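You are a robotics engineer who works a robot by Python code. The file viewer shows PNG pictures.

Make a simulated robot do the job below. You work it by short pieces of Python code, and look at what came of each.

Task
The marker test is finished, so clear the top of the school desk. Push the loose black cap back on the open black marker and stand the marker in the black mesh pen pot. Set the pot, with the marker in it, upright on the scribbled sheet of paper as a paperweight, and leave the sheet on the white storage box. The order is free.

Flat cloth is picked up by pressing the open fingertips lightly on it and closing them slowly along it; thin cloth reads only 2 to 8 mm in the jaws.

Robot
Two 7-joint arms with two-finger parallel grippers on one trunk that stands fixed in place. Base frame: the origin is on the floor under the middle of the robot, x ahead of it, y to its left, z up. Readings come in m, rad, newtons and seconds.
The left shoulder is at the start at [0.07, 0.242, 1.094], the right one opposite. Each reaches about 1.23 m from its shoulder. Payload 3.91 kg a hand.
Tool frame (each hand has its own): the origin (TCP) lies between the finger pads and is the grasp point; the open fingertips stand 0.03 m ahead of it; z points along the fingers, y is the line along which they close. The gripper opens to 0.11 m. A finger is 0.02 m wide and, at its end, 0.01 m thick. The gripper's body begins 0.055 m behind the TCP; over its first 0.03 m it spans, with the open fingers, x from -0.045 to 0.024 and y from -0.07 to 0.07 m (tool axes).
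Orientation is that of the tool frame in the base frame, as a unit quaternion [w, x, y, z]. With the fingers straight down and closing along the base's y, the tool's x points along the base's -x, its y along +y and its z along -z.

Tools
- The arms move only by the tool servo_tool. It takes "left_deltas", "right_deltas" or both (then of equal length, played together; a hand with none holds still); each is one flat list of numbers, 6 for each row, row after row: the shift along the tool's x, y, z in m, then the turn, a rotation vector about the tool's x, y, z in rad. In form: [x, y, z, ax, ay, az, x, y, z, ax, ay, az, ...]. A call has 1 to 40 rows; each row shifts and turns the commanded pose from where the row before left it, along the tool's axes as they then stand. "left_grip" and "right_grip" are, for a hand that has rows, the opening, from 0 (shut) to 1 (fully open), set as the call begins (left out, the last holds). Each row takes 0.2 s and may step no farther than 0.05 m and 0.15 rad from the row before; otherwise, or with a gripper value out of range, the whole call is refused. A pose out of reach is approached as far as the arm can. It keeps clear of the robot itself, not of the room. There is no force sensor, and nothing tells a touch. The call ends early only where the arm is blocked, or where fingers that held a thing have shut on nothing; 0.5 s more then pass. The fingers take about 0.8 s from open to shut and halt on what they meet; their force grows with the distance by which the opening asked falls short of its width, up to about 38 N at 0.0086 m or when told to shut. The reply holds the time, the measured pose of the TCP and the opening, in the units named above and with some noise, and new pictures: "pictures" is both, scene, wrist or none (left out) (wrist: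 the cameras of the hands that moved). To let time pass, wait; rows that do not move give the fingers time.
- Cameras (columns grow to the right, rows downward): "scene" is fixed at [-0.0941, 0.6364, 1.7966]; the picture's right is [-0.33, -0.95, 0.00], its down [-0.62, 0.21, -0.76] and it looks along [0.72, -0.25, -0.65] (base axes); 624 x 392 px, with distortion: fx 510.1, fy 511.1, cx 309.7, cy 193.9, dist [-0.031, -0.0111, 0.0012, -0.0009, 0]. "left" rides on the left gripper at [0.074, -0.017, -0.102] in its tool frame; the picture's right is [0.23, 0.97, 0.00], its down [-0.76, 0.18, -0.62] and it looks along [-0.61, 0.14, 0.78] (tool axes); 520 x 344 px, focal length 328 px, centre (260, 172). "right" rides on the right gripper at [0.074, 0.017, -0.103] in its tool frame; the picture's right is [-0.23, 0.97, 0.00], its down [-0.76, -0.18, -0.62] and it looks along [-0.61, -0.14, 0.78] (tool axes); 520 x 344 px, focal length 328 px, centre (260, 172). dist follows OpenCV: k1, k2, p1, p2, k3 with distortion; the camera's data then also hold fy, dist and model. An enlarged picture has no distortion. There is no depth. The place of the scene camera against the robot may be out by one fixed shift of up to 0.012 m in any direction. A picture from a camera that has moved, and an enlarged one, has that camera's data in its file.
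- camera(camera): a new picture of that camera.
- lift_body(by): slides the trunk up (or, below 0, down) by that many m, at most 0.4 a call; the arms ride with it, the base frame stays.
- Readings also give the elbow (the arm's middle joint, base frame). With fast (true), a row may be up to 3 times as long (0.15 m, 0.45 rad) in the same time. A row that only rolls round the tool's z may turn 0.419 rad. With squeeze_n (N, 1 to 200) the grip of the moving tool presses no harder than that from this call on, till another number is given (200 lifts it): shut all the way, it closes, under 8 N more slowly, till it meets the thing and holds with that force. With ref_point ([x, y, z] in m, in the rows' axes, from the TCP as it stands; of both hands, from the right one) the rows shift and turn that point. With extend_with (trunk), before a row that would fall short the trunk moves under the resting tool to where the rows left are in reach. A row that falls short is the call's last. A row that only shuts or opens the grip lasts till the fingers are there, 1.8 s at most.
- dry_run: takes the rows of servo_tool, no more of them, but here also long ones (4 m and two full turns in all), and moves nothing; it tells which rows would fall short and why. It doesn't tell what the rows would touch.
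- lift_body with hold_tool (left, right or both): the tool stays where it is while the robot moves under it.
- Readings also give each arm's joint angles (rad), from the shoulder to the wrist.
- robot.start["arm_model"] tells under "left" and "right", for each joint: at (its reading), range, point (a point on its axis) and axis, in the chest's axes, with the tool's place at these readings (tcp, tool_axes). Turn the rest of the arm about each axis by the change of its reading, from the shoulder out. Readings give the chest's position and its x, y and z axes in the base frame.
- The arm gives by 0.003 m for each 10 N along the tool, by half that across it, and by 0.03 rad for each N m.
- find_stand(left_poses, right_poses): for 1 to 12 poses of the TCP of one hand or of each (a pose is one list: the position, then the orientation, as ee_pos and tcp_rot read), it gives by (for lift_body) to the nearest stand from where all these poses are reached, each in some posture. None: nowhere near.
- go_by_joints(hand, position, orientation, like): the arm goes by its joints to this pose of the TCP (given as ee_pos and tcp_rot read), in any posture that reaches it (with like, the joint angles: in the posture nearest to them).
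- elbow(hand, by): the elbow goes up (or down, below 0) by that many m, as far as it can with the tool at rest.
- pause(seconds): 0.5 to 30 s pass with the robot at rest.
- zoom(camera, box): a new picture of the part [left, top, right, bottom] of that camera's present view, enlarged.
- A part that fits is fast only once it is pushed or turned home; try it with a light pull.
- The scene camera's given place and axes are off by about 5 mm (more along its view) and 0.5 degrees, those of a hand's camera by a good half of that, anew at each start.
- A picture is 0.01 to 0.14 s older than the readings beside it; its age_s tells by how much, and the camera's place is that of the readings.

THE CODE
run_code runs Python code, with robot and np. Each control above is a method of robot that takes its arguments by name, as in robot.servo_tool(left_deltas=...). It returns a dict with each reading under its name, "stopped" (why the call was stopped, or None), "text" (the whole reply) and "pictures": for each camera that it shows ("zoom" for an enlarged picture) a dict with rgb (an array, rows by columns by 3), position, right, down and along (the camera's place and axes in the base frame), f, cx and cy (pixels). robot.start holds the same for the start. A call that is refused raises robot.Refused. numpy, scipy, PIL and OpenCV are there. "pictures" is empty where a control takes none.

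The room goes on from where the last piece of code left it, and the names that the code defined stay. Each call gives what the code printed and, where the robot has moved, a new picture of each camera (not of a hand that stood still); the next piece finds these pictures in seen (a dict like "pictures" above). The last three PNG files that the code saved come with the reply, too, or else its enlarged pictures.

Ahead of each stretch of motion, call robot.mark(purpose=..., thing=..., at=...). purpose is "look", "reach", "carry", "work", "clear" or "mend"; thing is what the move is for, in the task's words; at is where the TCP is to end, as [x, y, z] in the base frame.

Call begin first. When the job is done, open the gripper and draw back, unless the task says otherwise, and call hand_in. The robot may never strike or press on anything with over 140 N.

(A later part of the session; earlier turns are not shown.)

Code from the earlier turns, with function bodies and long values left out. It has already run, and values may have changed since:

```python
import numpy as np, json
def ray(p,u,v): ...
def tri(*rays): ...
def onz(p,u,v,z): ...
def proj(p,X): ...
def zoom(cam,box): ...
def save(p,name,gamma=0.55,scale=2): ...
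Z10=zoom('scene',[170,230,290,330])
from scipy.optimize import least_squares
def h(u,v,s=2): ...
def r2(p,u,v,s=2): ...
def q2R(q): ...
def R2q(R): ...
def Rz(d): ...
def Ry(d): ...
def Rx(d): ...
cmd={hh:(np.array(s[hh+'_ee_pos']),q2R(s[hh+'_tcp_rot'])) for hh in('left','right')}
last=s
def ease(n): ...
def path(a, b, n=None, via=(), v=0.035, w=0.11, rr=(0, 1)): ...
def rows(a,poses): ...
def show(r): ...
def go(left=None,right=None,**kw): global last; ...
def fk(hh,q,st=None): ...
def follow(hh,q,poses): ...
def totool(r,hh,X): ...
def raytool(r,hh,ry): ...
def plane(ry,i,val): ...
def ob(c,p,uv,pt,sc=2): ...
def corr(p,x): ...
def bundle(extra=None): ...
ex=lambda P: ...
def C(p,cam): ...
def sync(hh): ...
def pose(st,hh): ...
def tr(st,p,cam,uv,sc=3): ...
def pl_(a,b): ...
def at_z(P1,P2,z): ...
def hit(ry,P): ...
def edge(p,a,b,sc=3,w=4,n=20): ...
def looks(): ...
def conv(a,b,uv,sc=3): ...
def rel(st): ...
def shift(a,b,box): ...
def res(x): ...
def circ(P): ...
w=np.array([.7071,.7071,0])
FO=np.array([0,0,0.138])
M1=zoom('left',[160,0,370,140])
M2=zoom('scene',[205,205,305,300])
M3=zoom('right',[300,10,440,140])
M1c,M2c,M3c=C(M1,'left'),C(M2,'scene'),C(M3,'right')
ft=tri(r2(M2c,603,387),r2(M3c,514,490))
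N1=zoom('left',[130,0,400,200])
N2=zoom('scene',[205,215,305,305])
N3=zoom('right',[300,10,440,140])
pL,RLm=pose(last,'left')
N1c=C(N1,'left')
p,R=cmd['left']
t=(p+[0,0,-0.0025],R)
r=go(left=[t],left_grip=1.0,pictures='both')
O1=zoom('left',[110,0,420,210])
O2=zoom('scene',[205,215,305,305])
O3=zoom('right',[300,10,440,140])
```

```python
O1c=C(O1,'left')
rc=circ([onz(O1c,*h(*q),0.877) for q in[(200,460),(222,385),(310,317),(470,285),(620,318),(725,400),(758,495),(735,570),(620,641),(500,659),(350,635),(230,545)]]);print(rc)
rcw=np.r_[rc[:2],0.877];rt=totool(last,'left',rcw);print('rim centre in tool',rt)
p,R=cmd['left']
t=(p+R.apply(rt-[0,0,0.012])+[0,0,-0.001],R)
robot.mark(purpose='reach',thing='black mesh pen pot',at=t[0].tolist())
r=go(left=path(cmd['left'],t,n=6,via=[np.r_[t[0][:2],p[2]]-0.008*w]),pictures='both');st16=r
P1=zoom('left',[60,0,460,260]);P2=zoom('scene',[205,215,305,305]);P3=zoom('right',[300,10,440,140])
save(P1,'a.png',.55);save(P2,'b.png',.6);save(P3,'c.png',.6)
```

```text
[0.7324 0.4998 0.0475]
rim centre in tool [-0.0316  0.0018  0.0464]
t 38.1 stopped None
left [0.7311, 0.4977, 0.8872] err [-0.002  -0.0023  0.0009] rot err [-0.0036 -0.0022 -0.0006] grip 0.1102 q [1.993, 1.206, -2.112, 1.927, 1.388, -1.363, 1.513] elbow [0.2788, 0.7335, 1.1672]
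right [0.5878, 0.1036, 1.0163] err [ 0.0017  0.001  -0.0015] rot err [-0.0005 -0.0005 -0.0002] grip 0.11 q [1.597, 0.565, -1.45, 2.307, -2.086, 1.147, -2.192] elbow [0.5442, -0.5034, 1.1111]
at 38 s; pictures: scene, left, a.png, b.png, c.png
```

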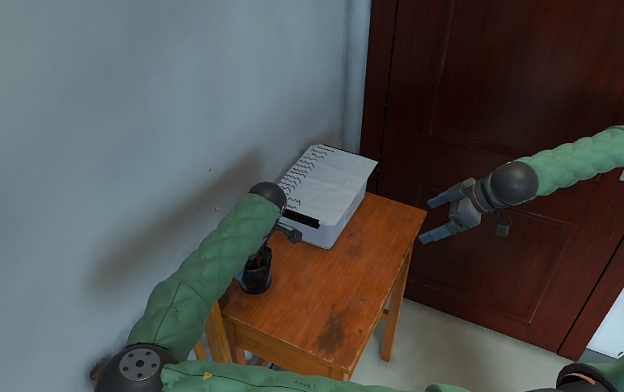

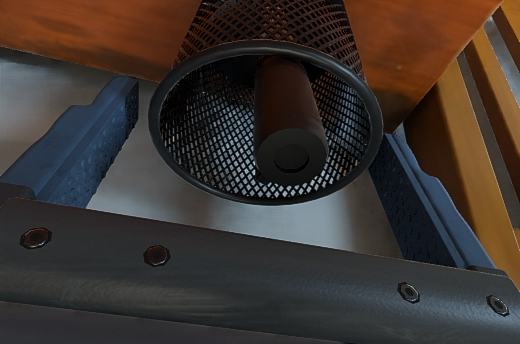

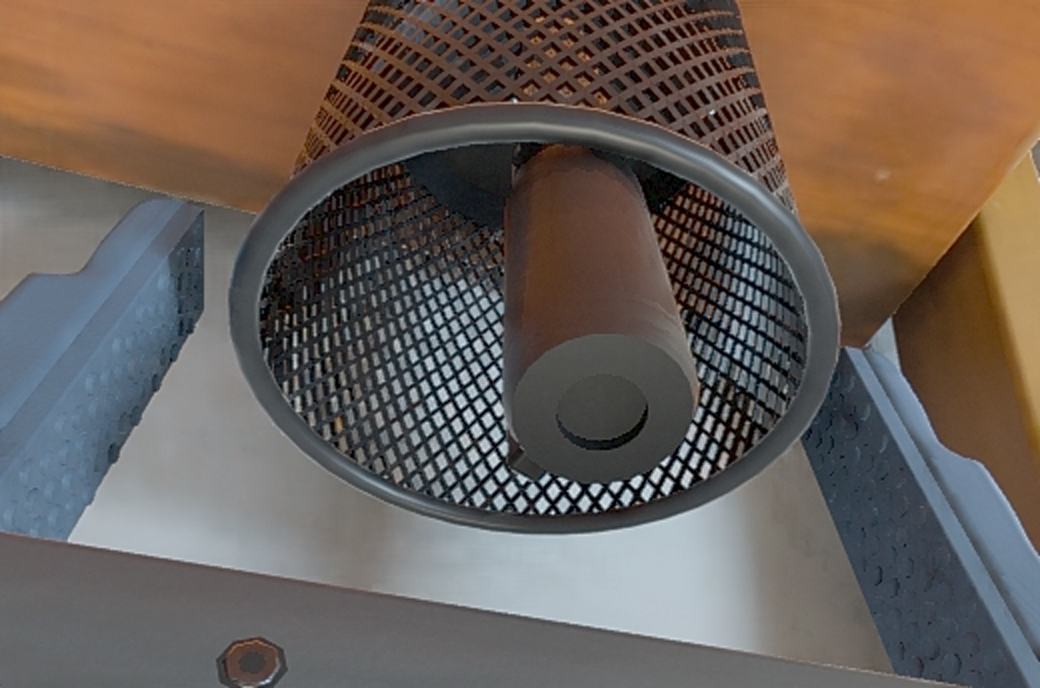

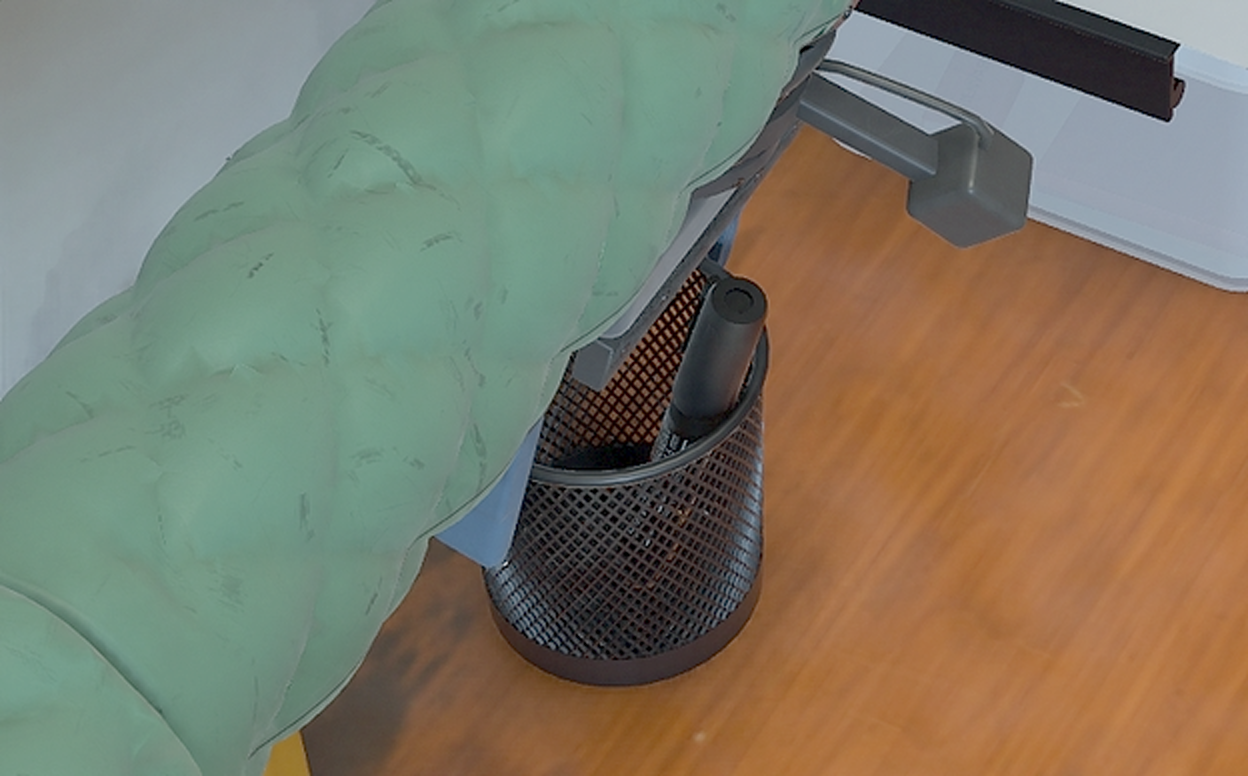

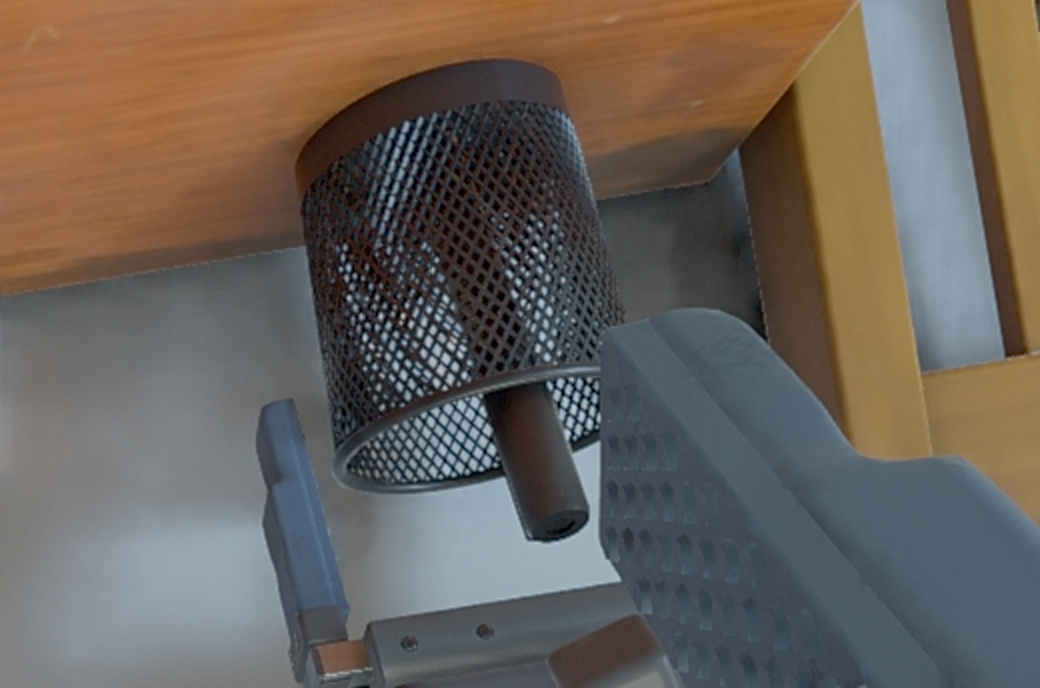

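```python
P1c=C(P1,'left')
rpts=[(227,305),(255,218),(350,140),(520,102),(680,133),(800,222),(842,330),(805,435),(700,507),(555,534),(400,507),(280,430)]
for z in(0.877,0.879):
    rc=circ([onz(P1c,*h(*q),z) for q in rpts]);print(rc,totool(last,'left',np.r_[rc[:2],z]))
r=go(left=[cmd['left']],left_grip=0.0,squeeze_n=15,pictures='both');st17=r
Q1=zoom('left',[60,0,460,260]);Q2=zoom('right',[130,60,290,170]);Q3=zoom('scene',[250,135,390,255])
save(Q1,'a.png',.55);save(Q2,'b.png',1.0,3);save(Q3,'c.png',.9)
```

```text
[0.7322 0.5004 0.0475] [0.0001 0.0011 0.0105]
[0.7309 0.4985 0.0465] [0.0017 0.0007 0.008 ]
t 40.0 stopped None
left [0.7319, 0.4987, 0.8904] err [-0.0012 -0.0013  0.0041] rot err [ 0.0005 -0.0027 -0.0038] grip 0.0889 q [1.993, 1.208, -2.108, 1.929, 1.384, -1.361, 1.513] elbow [0.2815, 0.7366, 1.1646]
right [0.5879, 0.1037, 1.0163] err [ 0.0018  0.0011 -0.0015] rot err [-0.0005 -0.0005 -0.0002] grip 0.11 q [1.597, 0.565, -1.45, 2.307, -2.086, 1.147, -2.192] elbow [0.5442, -0.5034, 1.1111]
at 40 s; pictures: scene, left, a.png, b.png, c.png
```

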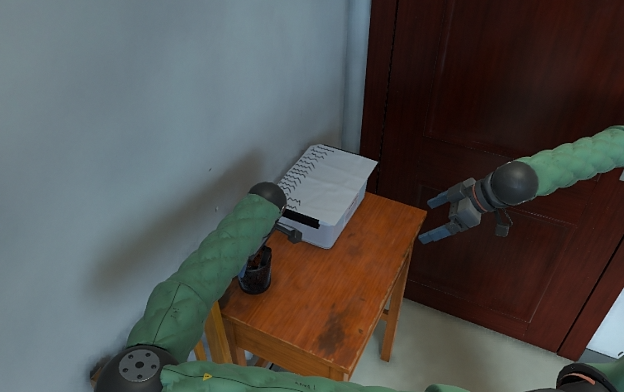

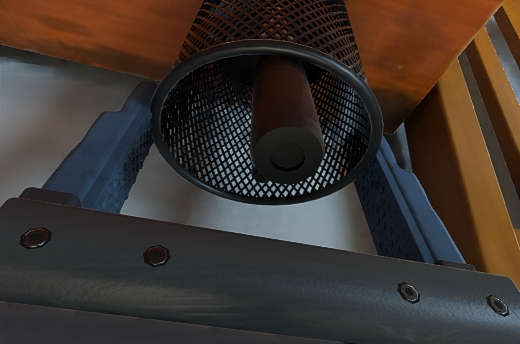

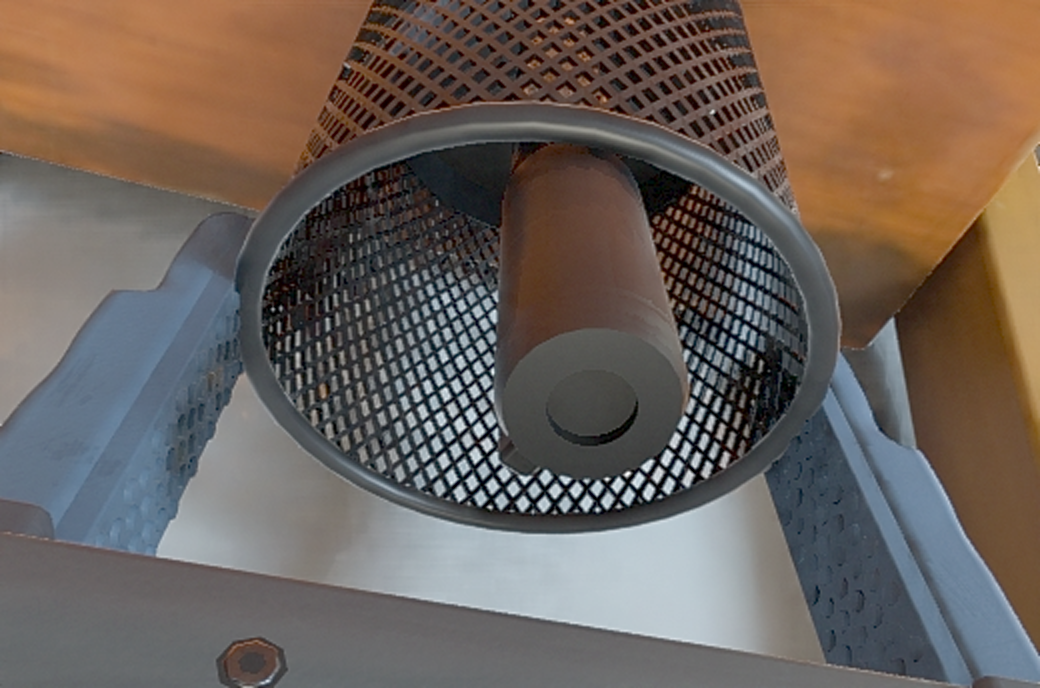

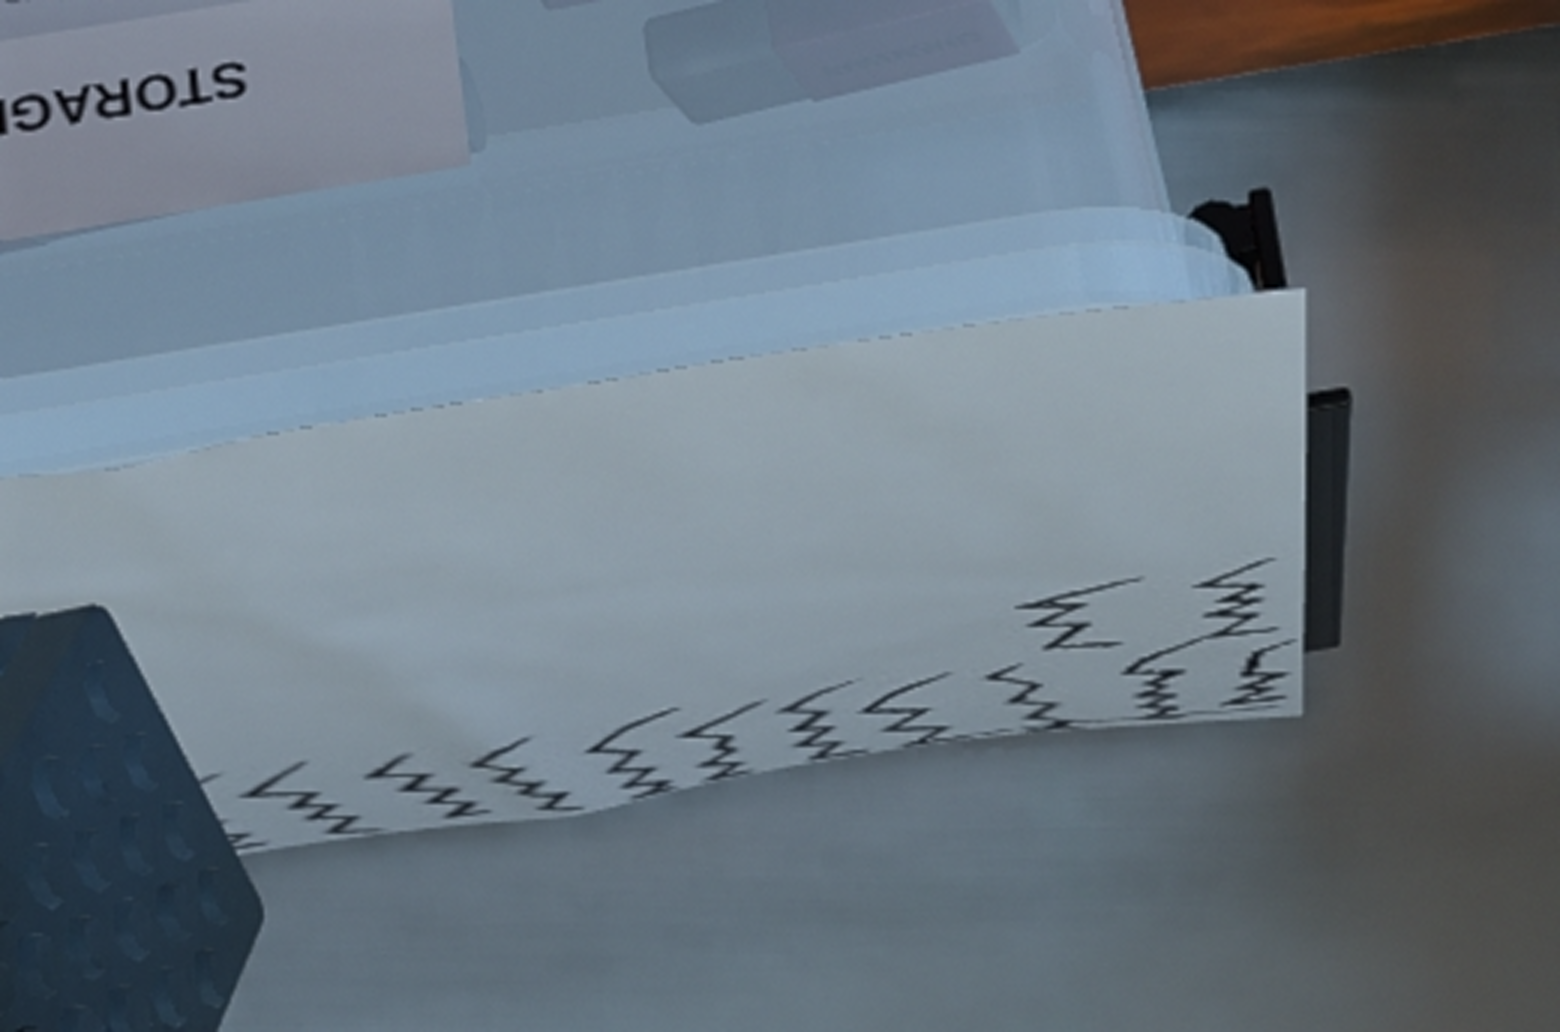

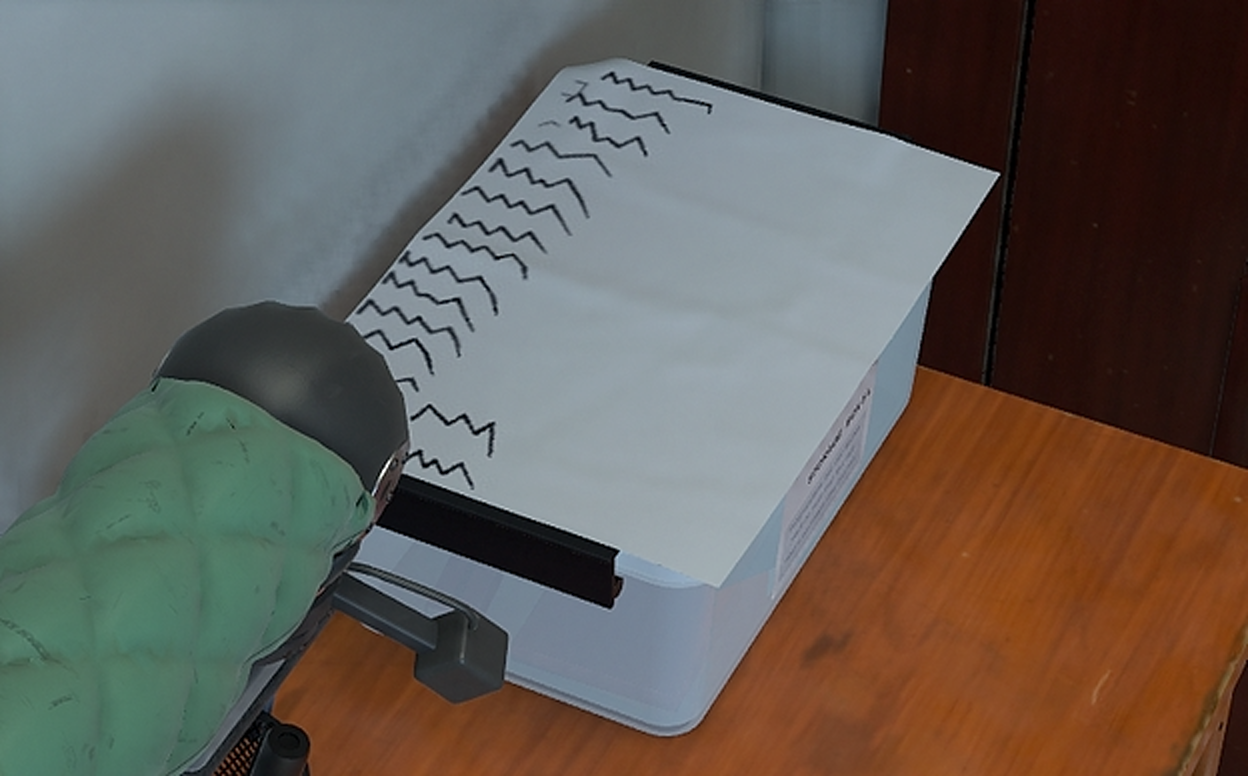

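```python
Q2c,Q3c=C(Q2,'right'),C(Q3,'scene')
for a,b in [((1305,289),(721,587)),((1141,578),(491,456)),((1274,559),(473,488)),((677,709),(496,314)),((527,739),(526,279)),((303,763),(571,235))]:
    print(tri(r2(Q2c,*a,3),r2(Q3c,*b)))
print('desk',tri(r2(C(P3,'right'),611,18),r2(C(Z10,'scene'),887,546)),tri(r2(C(P3,'right'),695,103),r2(C(Z10,'scene'),655,589)))
p,R=cmd['left'];pick=p.copy()
dest=np.array([0.922,0.248])
dxy=dest-np.array([0.7315,0.4995])
t=(p+np.r_[dxy,0.123+0.014],R)
pl=path(cmd['left'],t,n=22,via=[p+[0,0,0.17]-0.01*w,p+[0,0,0.17]-0.02*w,t[0]+[0,0,0.045]])
for a,_ in pl: print(np.round((a-p)@np.array([.7071,-.7071,0]),3),np.round(a[2]-p[2]+0.779,3),end=' | ')
txt=robot.dry_run(left_deltas=rows(cmd['left'],pl))['text'];print(txt)
assert 'every row' in txt
assert all(a[2]-p[2]+0.779>0.92 for a,_ in pl if 0.08<(a-p)@np.array([.7071,-.7071,0])<0.25)
robot.mark(purpose='carry',thing='black mesh pen pot onto the scribbled sheet',at=(t[0]-[0,0,0.014]).tolist())
r=go(left=pl,pictures='both');st18=r
S1=zoom('left',[60,0,460,260]);S2=zoom('right',[110,70,290,230]);S3=zoom('scene',[250,115,390,255])
save(S1,'a.png',.55);save(S2,'b.png',.8);save(S3,'c.png',.8)
```

```text
(array([0.7412, 0.2832, 0.9036]), [0.0004597002842545853, 0.0004597002842547185])
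(array([0.8419, 0.344 , 0.9031]), [0.0005885294518036434, 0.000588529451803388])
(array([0.8248, 0.3571, 0.9044]), [0.0004927021574177646, 0.0004927021574177139])
(array([0.9293, 0.3134, 0.9007]), [0.0006803066242749183, 0.0006803066242751407])
(array([0.9467, 0.2941, 0.9017]), [0.0005120237858256606, 0.0005120237858257643])
(array([0.9713, 0.2651, 0.9002]), [0.0005138011908445529, 0.000513801190844768])
desk (array([0.6685, 0.494 , 0.7809]), [0.00014951373002314552, 0.00014951373002324071]) (array([0.6759, 0.5673, 0.781 ]), [5.498076418764542e-06, 5.498076418636697e-06])
0.0 0.782 | 0.0 0.789 | 0.0 0.801 | 0.0 0.817 | 0.001 0.837 | 0.004 0.859 | 0.01 0.883 | 0.023 0.906 | 0.046 0.923 | 0.073 0.934 | 0.102 0.94 | 0.131 0.943 | 0.161 0.945 | 0.189 0.945 | 0.216 0.944 | 0.241 0.942 | 0.263 0.939 | 0.282 0.935 | 0.297 0.93 | 0.308 0.925 | 0.312 0.919 | 0.313 0.916 | every row is in reach
t 44.8 stopped None
left [0.9217, 0.2467, 1.0245] err [-0.0019 -0.0018  0.0012] rot err [-0.0011 -0.0036 -0.0017] grip 0.0889 q [1.977, 0.63, -1.963, 1.491, 1.634, -1.457, 1.597] elbow [0.4952, 0.5347, 1.2608]
right [0.5878, 0.1035, 1.0164] err [ 0.0017  0.0009 -0.0014] rot err [-0.0015 -0.0017  0.0022] grip 0.11 q [1.599, 0.56, -1.449, 2.309, -2.087, 1.152, -2.187] elbow [0.5462, -0.4981, 1.1086]
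at 45 s; pictures: scene, left, a.png, b.png, c.png
```

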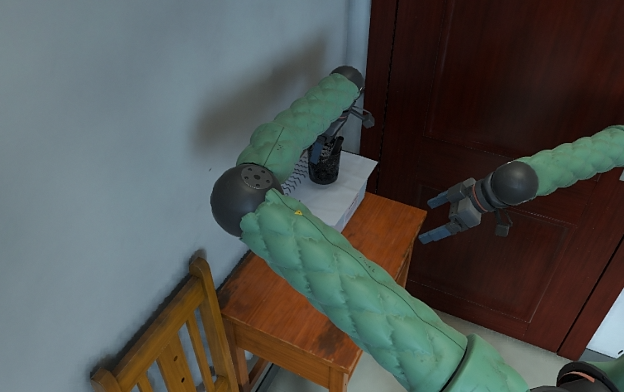

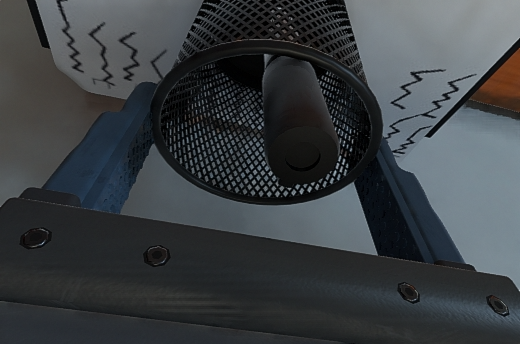

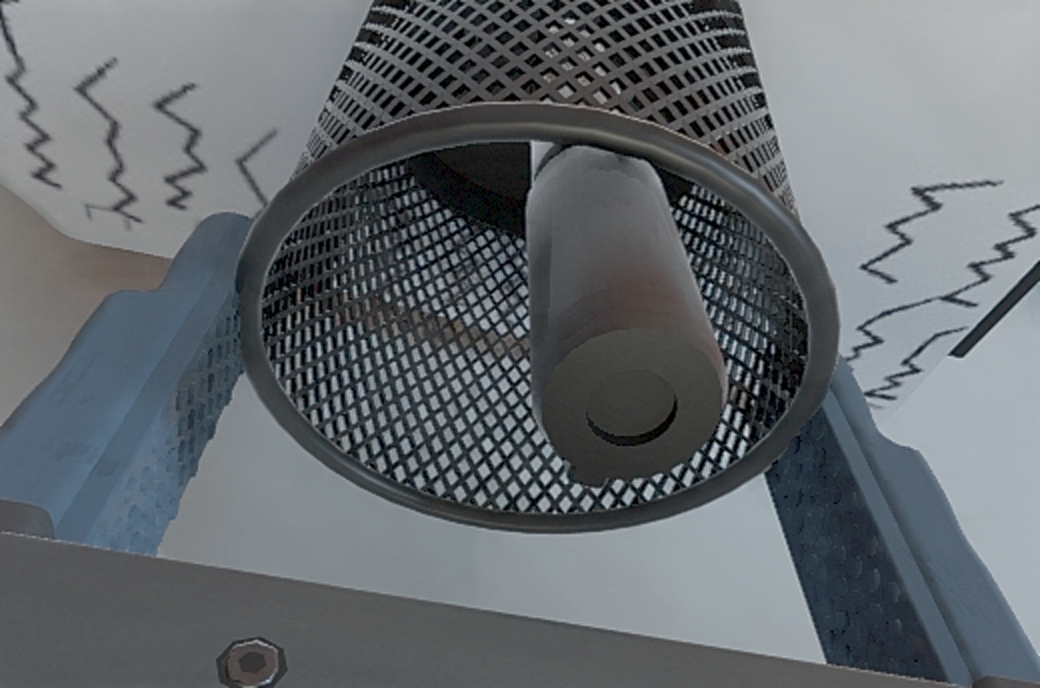

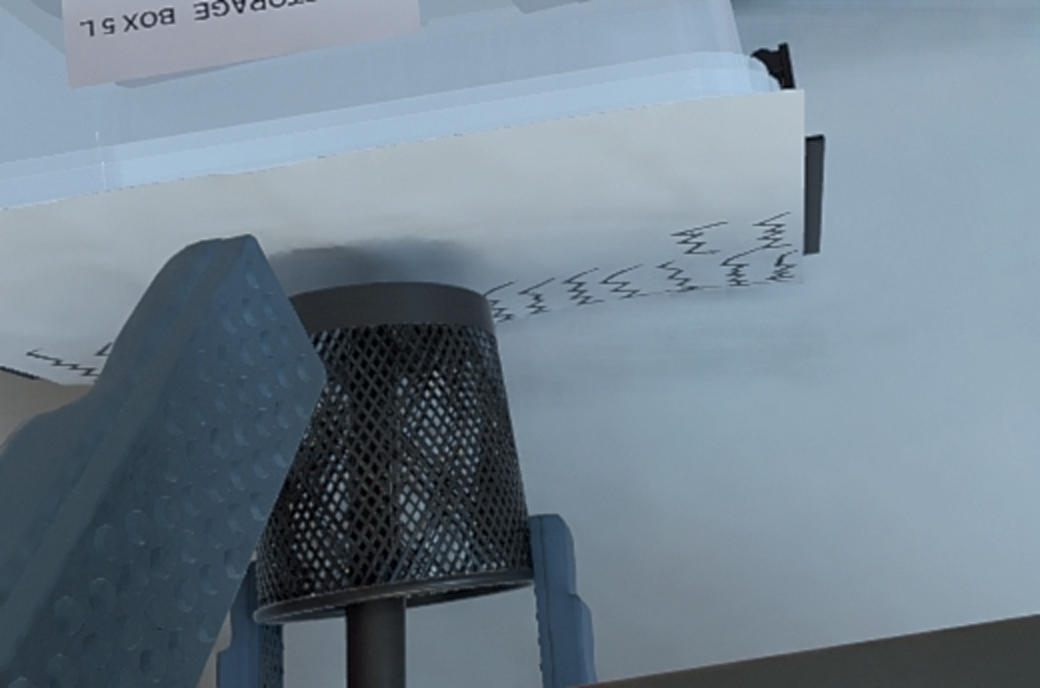

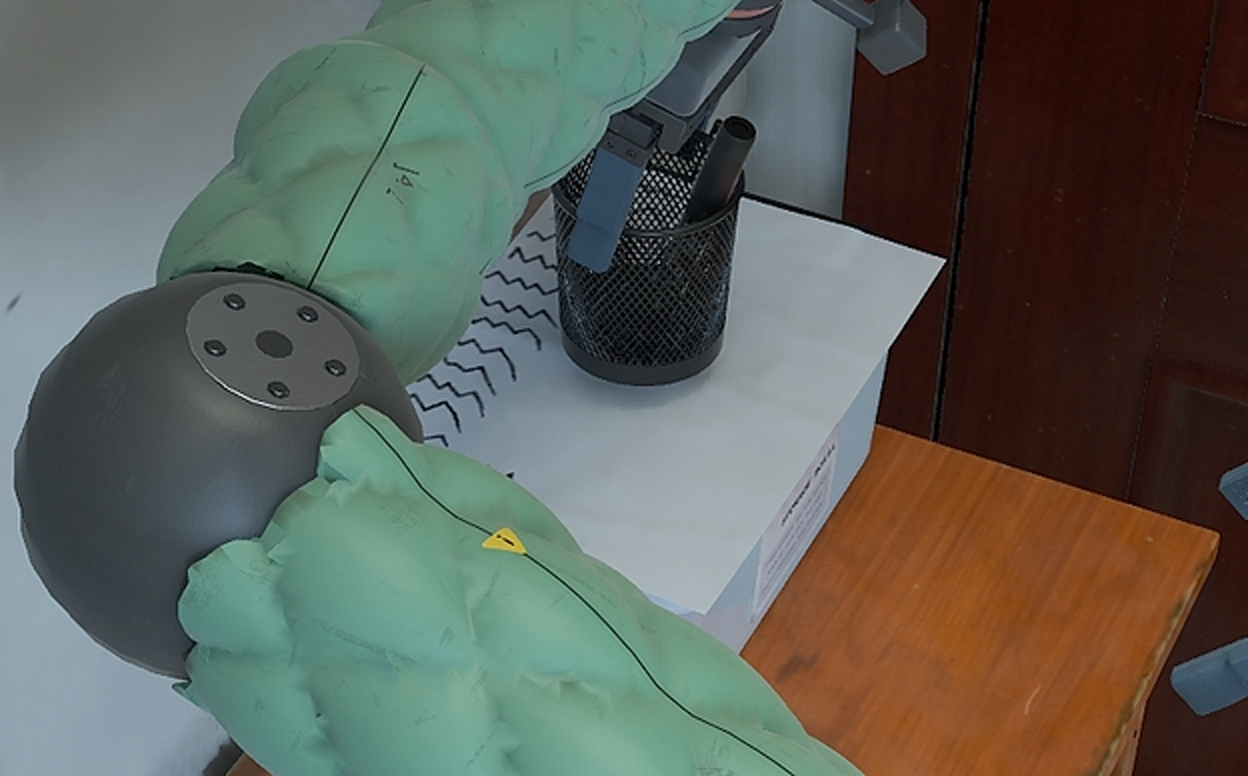

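```python
def basefit(obs,x0):
    def res(x):
        r=[]
        for p,pts in obs:
            for q in pts:
                o,dd=r2(p,*q);th=np.linspace(0,2*np.pi,2880);X=np.c_[x[0]+.0405*np.cos(th),x[1]+.0405*np.sin(th),np.full_like(th,x[2])]
                r.append(np.sign(np.linalg.norm(onz(p,*h(*q),x[2])[:2]-x[:2])-.0405)*np.linalg.norm(np.cross(X-o,dd),axis=1).min())
        return r
    f=least_squares(res,x0,diff_step=1e-4);return f.x,np.abs(f.fun).max()
print(basefit([(C(S2,'right'),[(300,294),(350,284),(410,281),(460,287)]),(C(S3,'scene'),[(566,352),(595,376),(640,386),(690,378),(718,356)])],[.922,.248,.917]))
p,R=cmd['left']
t=(p+[0,0,-0.017],R)
r=go(left=path(cmd['left'],t,n=5),pictures='both');st19=r
T2=zoom('right',[110,70,290,230]);T3=zoom('scene',[250,115,390,255]);T1=zoom('right',[135,95,225,155])
save(T1,'a.png',.8);save(T2,'b.png',.8);save(T3,'c.png',.8)
print('pot',shift(S2,T2,(500,440,780,880)),'box',shift(S2,T2,(1000,40,1280,460)),'px/mm',S2['f']*3/((np.array([.9,.23,.95])-S2['position'])@S2['along'])/1000)
```

```text
(array([0.926 , 0.2471, 0.9162]), np.float64(0.00045930816526079606))
t 46.1 stopped None
left [0.9226, 0.2466, 1.0081] err [-0.001  -0.0019  0.0018] rot err [-0.0011 -0.0036 -0.0017] grip 0.0889 q [1.965, 0.63, -1.977, 1.496, 1.627, -1.435, 1.606] elbow [0.497, 0.5373, 1.2553]
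right [0.5878, 0.1035, 1.0164] err [ 0.0017  0.0009 -0.0014] rot err [-0.0015 -0.0017  0.0022] grip 0.11 q [1.599, 0.56, -1.45, 2.309, -2.089, 1.15, -2.187] elbow [0.5504, -0.4986, 1.111]
pot (-7, -44, 0.695) box (0, 0, 0.993) px/mm 4.743195612975216
at 46 s; pictures: scene, left, a.png, b.png, c.png
```

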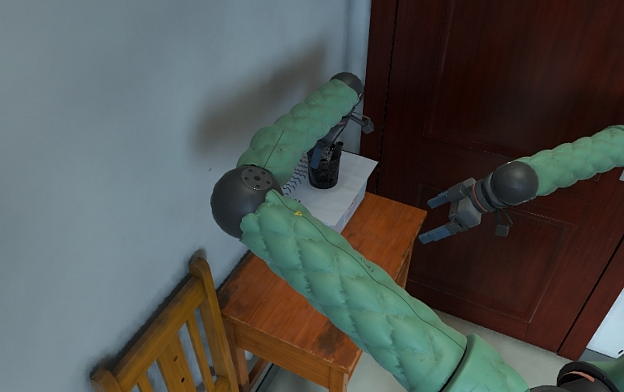

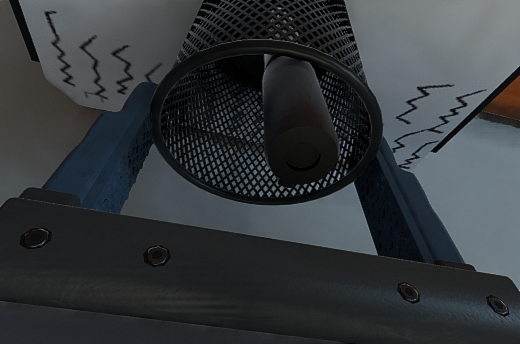

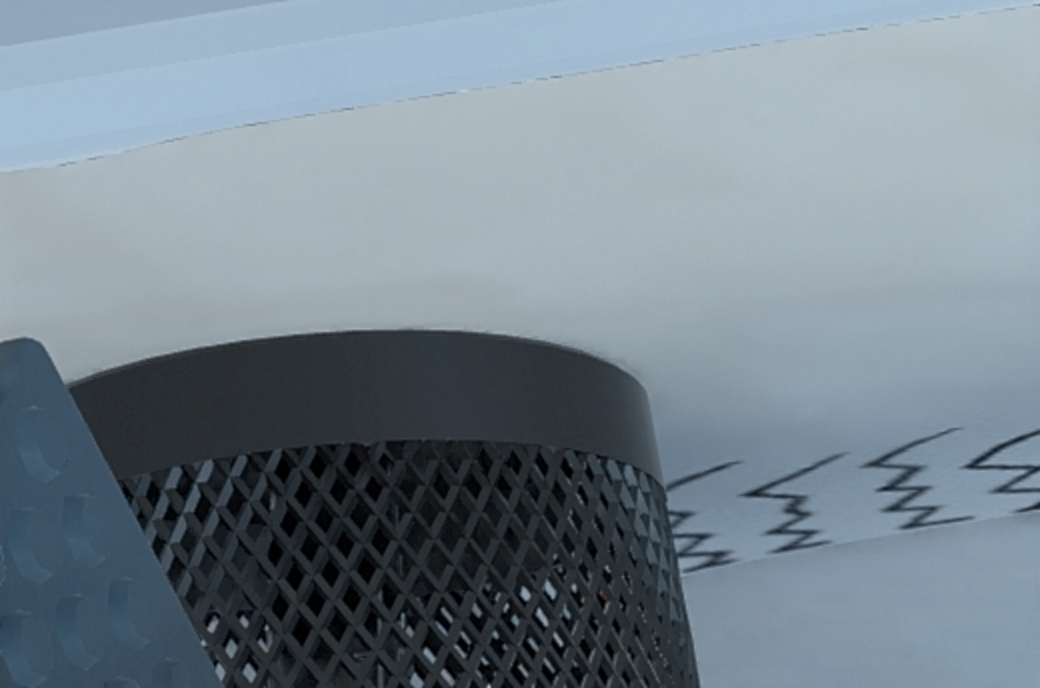

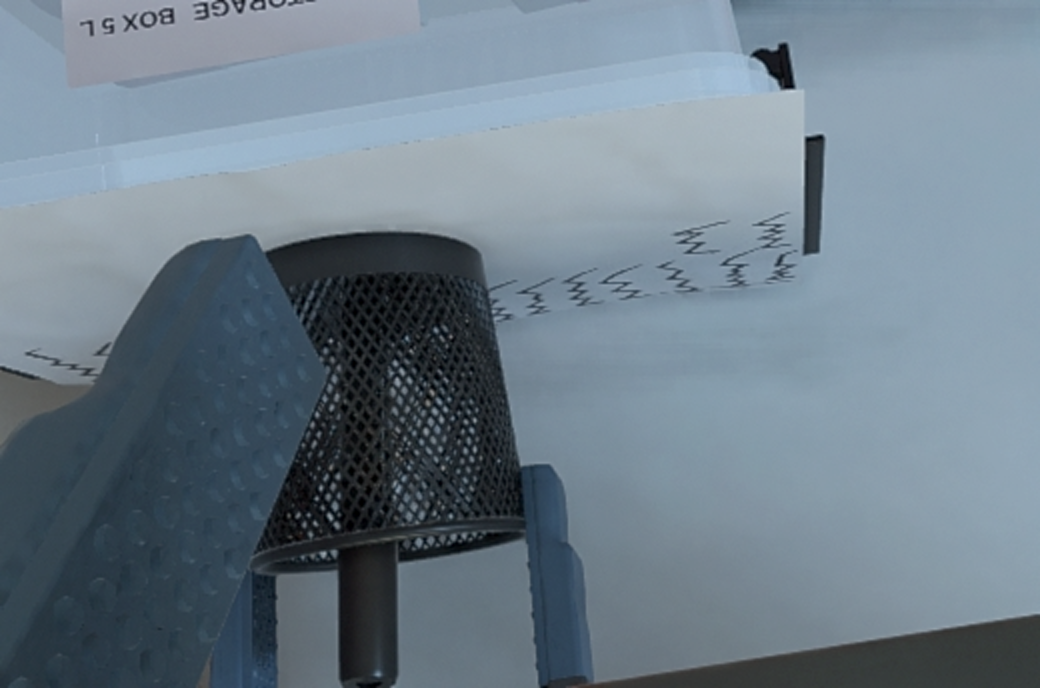

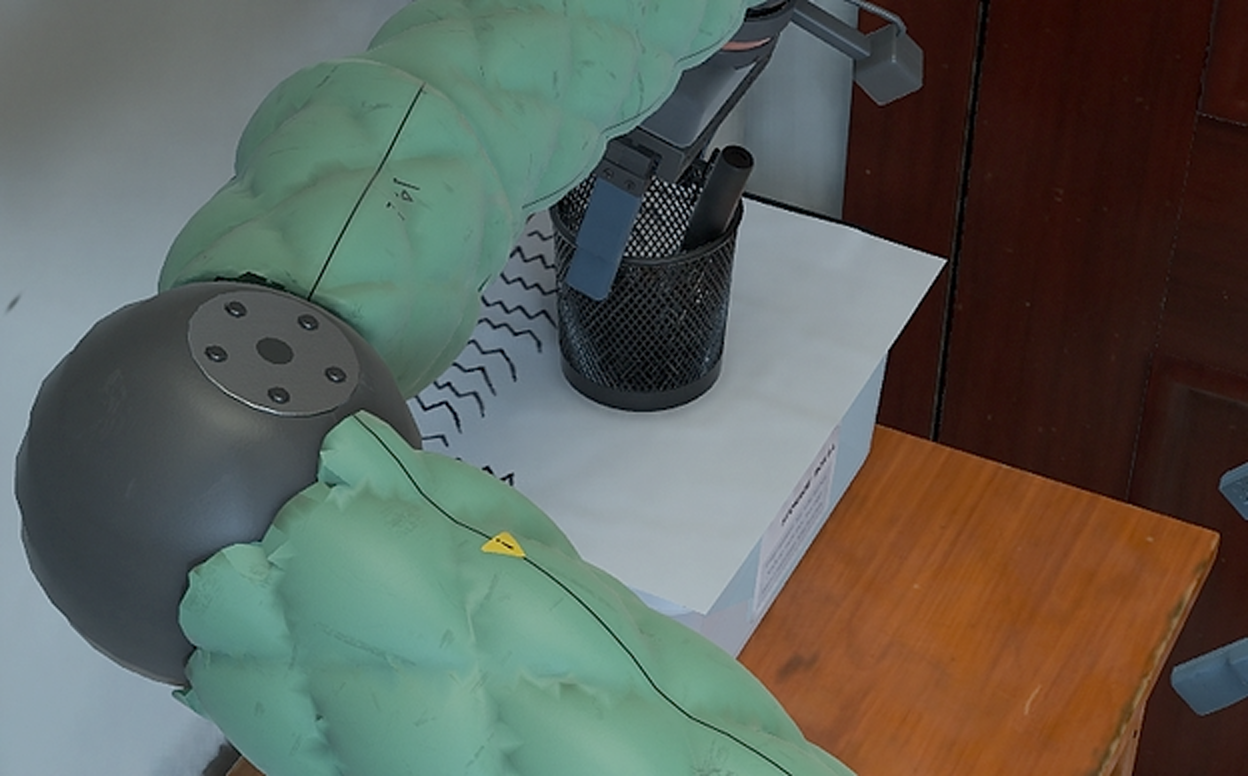

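```python
p,R=cmd['left']
t=(np.array([0.80,0.28,1.16]),R)
robot.mark(purpose='clear',thing='black mesh pen pot',at=t[0].tolist())
r=go(left=[cmd['left']],left_grip=1.0)
assert r['left_grip_width']>0.105
pl=path(cmd['left'],t,n=12,via=[p+R.apply([0,0,-0.09]),p+R.apply([0,0,-0.14])])
txt=robot.dry_run(left_deltas=rows(cmd['left'],pl))['text'];print(txt)
assert 'every row' in txt
r=go(left=pl,pictures='both');st20=r
U1=zoom('right',[110,70,290,240]);U2=zoom('scene',[250,115,390,255])
save(U1['rgb'][::-1,::-1].copy(),'a.png',.7);save(U2,'b.png',.7)
```

```text
t 46.7 stopped None
left [0.9231, 0.2471, 1.0068] err [-0.0005 -0.0014  0.0005] rot err [ 0.0001 -0.0007 -0.0011] grip 0.1097 q [1.963, 0.632, -1.976, 1.496, 1.627, -1.435, 1.604] elbow [0.497, 0.5373, 1.2553]
right [0.588, 0.1036, 1.0162] err [ 0.0019  0.001  -0.0016] rot err [-0.0036  0.0007 -0.0008] grip 0.11 q [1.599, 0.56, -1.45, 2.307, -2.089, 1.15, -2.187] elbow [0.5448, -0.4979, 1.1139]
every row is in reach
t 49.6 stopped None
left [0.7979, 0.2787, 1.1622] err [-0.0021 -0.0013  0.0022] rot err [ 0.0001 -0.0007 -0.0011] grip 0.1097 q [2.187, 0.792, -1.915, 1.738, 1.731, -1.634, 1.655] elbow [0.4073, 0.604, 1.3156]
right [0.5881, 0.1035, 1.0162] err [ 0.002   0.0009 -0.0016] rot err [-0.0022 -0.0013  0.0005] grip 0.11 q [1.599, 0.562, -1.449, 2.306, -2.086, 1.148, -2.19] elbow [0.5453, -0.5005, 1.1124]
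at 50 s; pictures: scene, left, a.png, b.png
```

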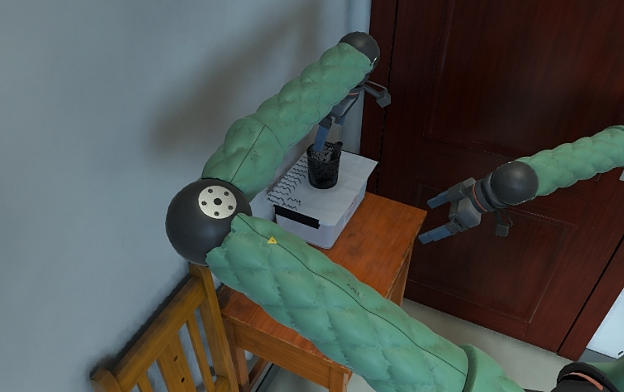

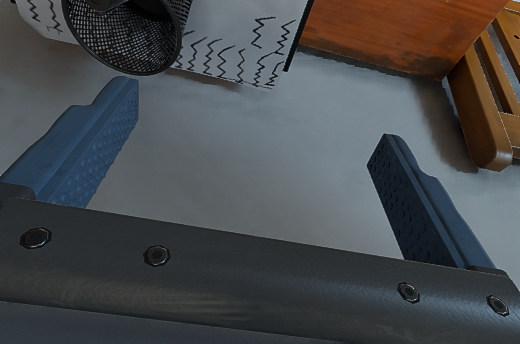

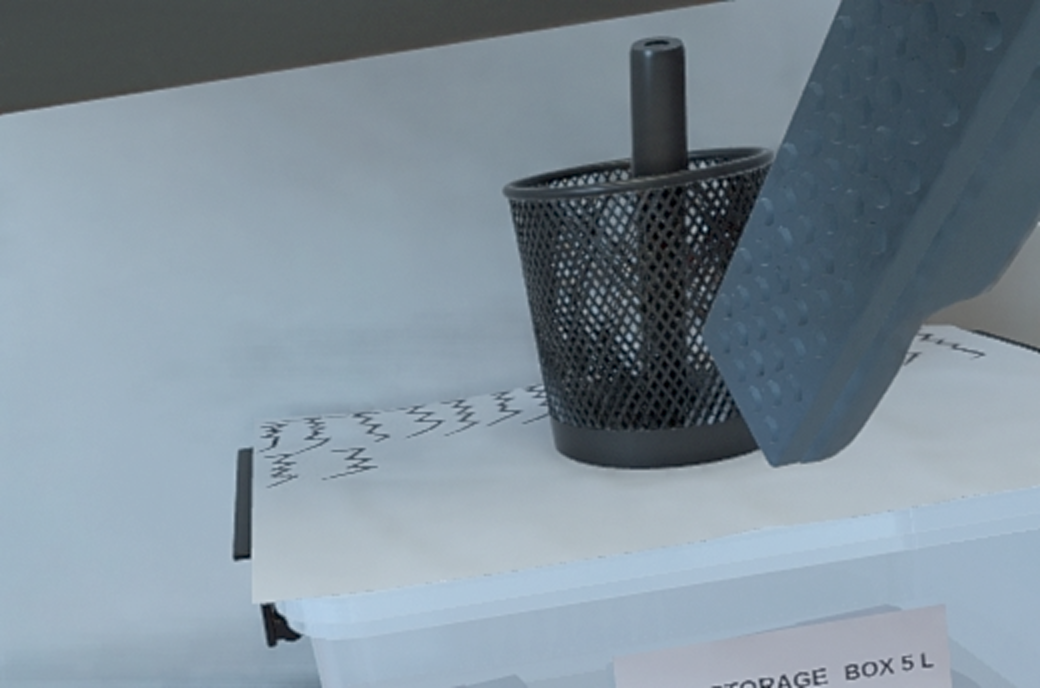

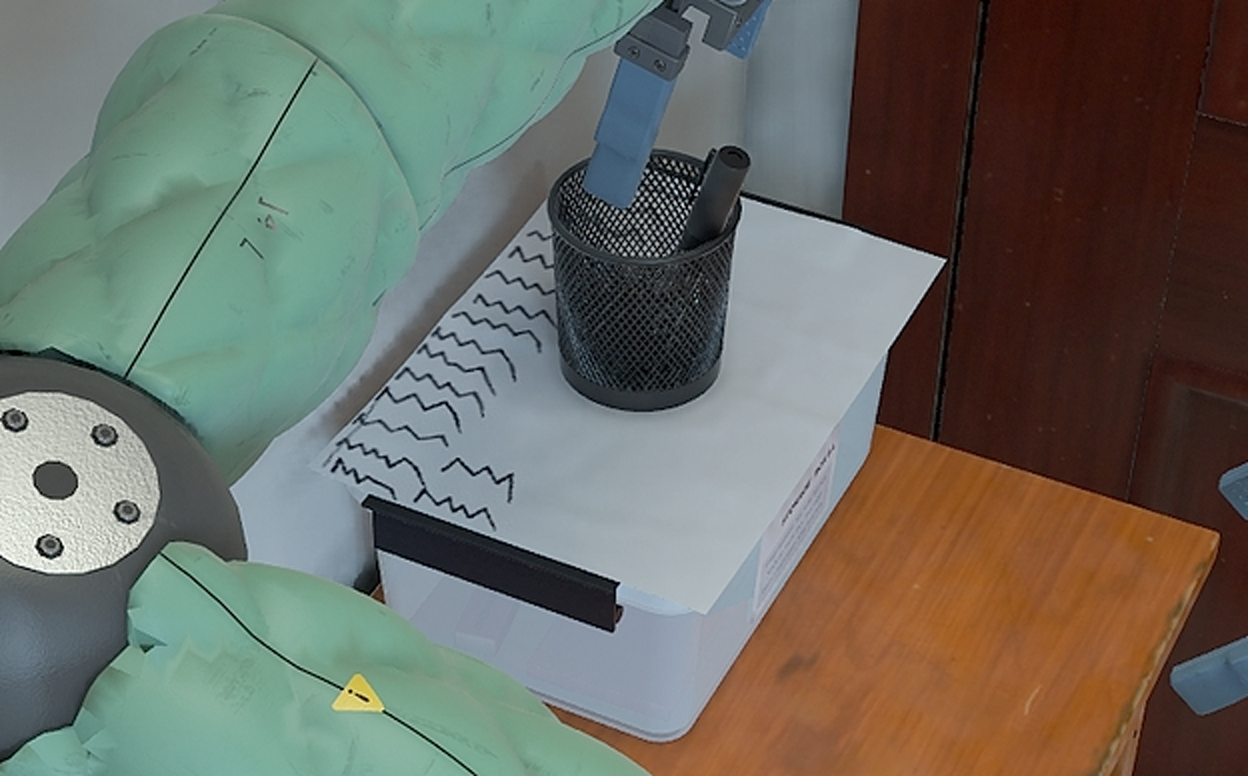

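```python
a=tri(r2(C(U1,'right'),1039-657,687-42),r2(C(U2,'scene'),734,157));b=tri(r2(C(P3,'right'),560,523),r2(C(P2,'scene'),738,299))
print('cap top over sheet',a[0][2]-0.9005,a,'earlier over desk',b[0][2]-0.780)
V=zoom('left',[55,0,205,90]);save(V,'a.png',.5)
```

```text
cap top over sheet 0.13921113494471038 (array([0.8923, 0.2171, 1.0397]), [2.3459715853759303e-05, 2.3459715853835434e-05]) earlier over desk 0.13995756799941317
at 50 s; pictures: a.png
```

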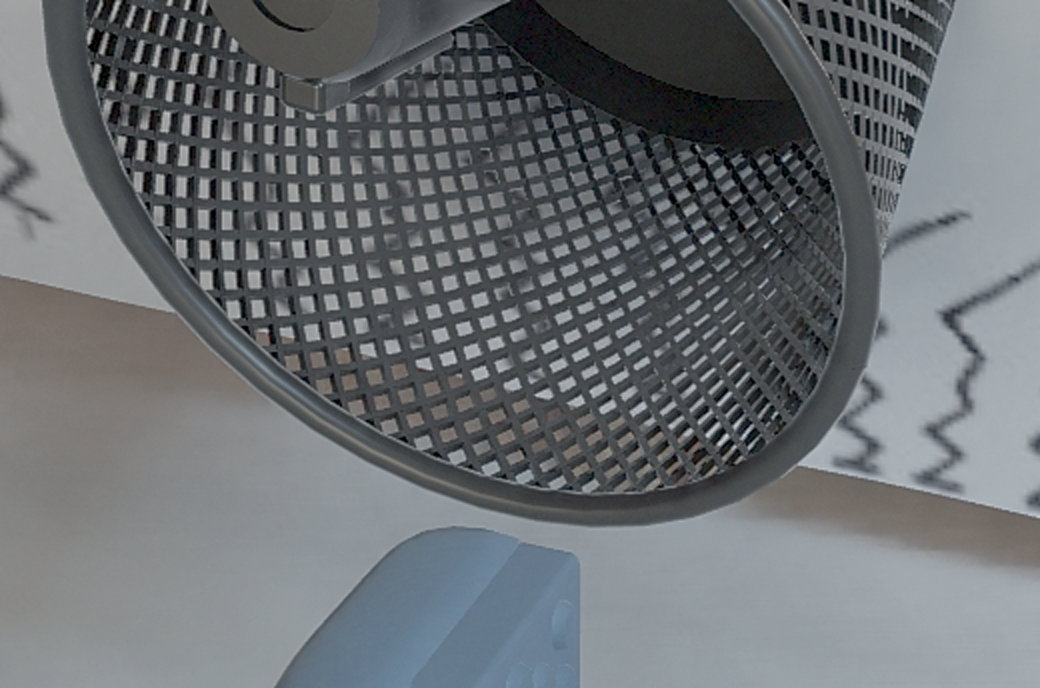

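Request:
hand_in()

```text
Handed in.
```

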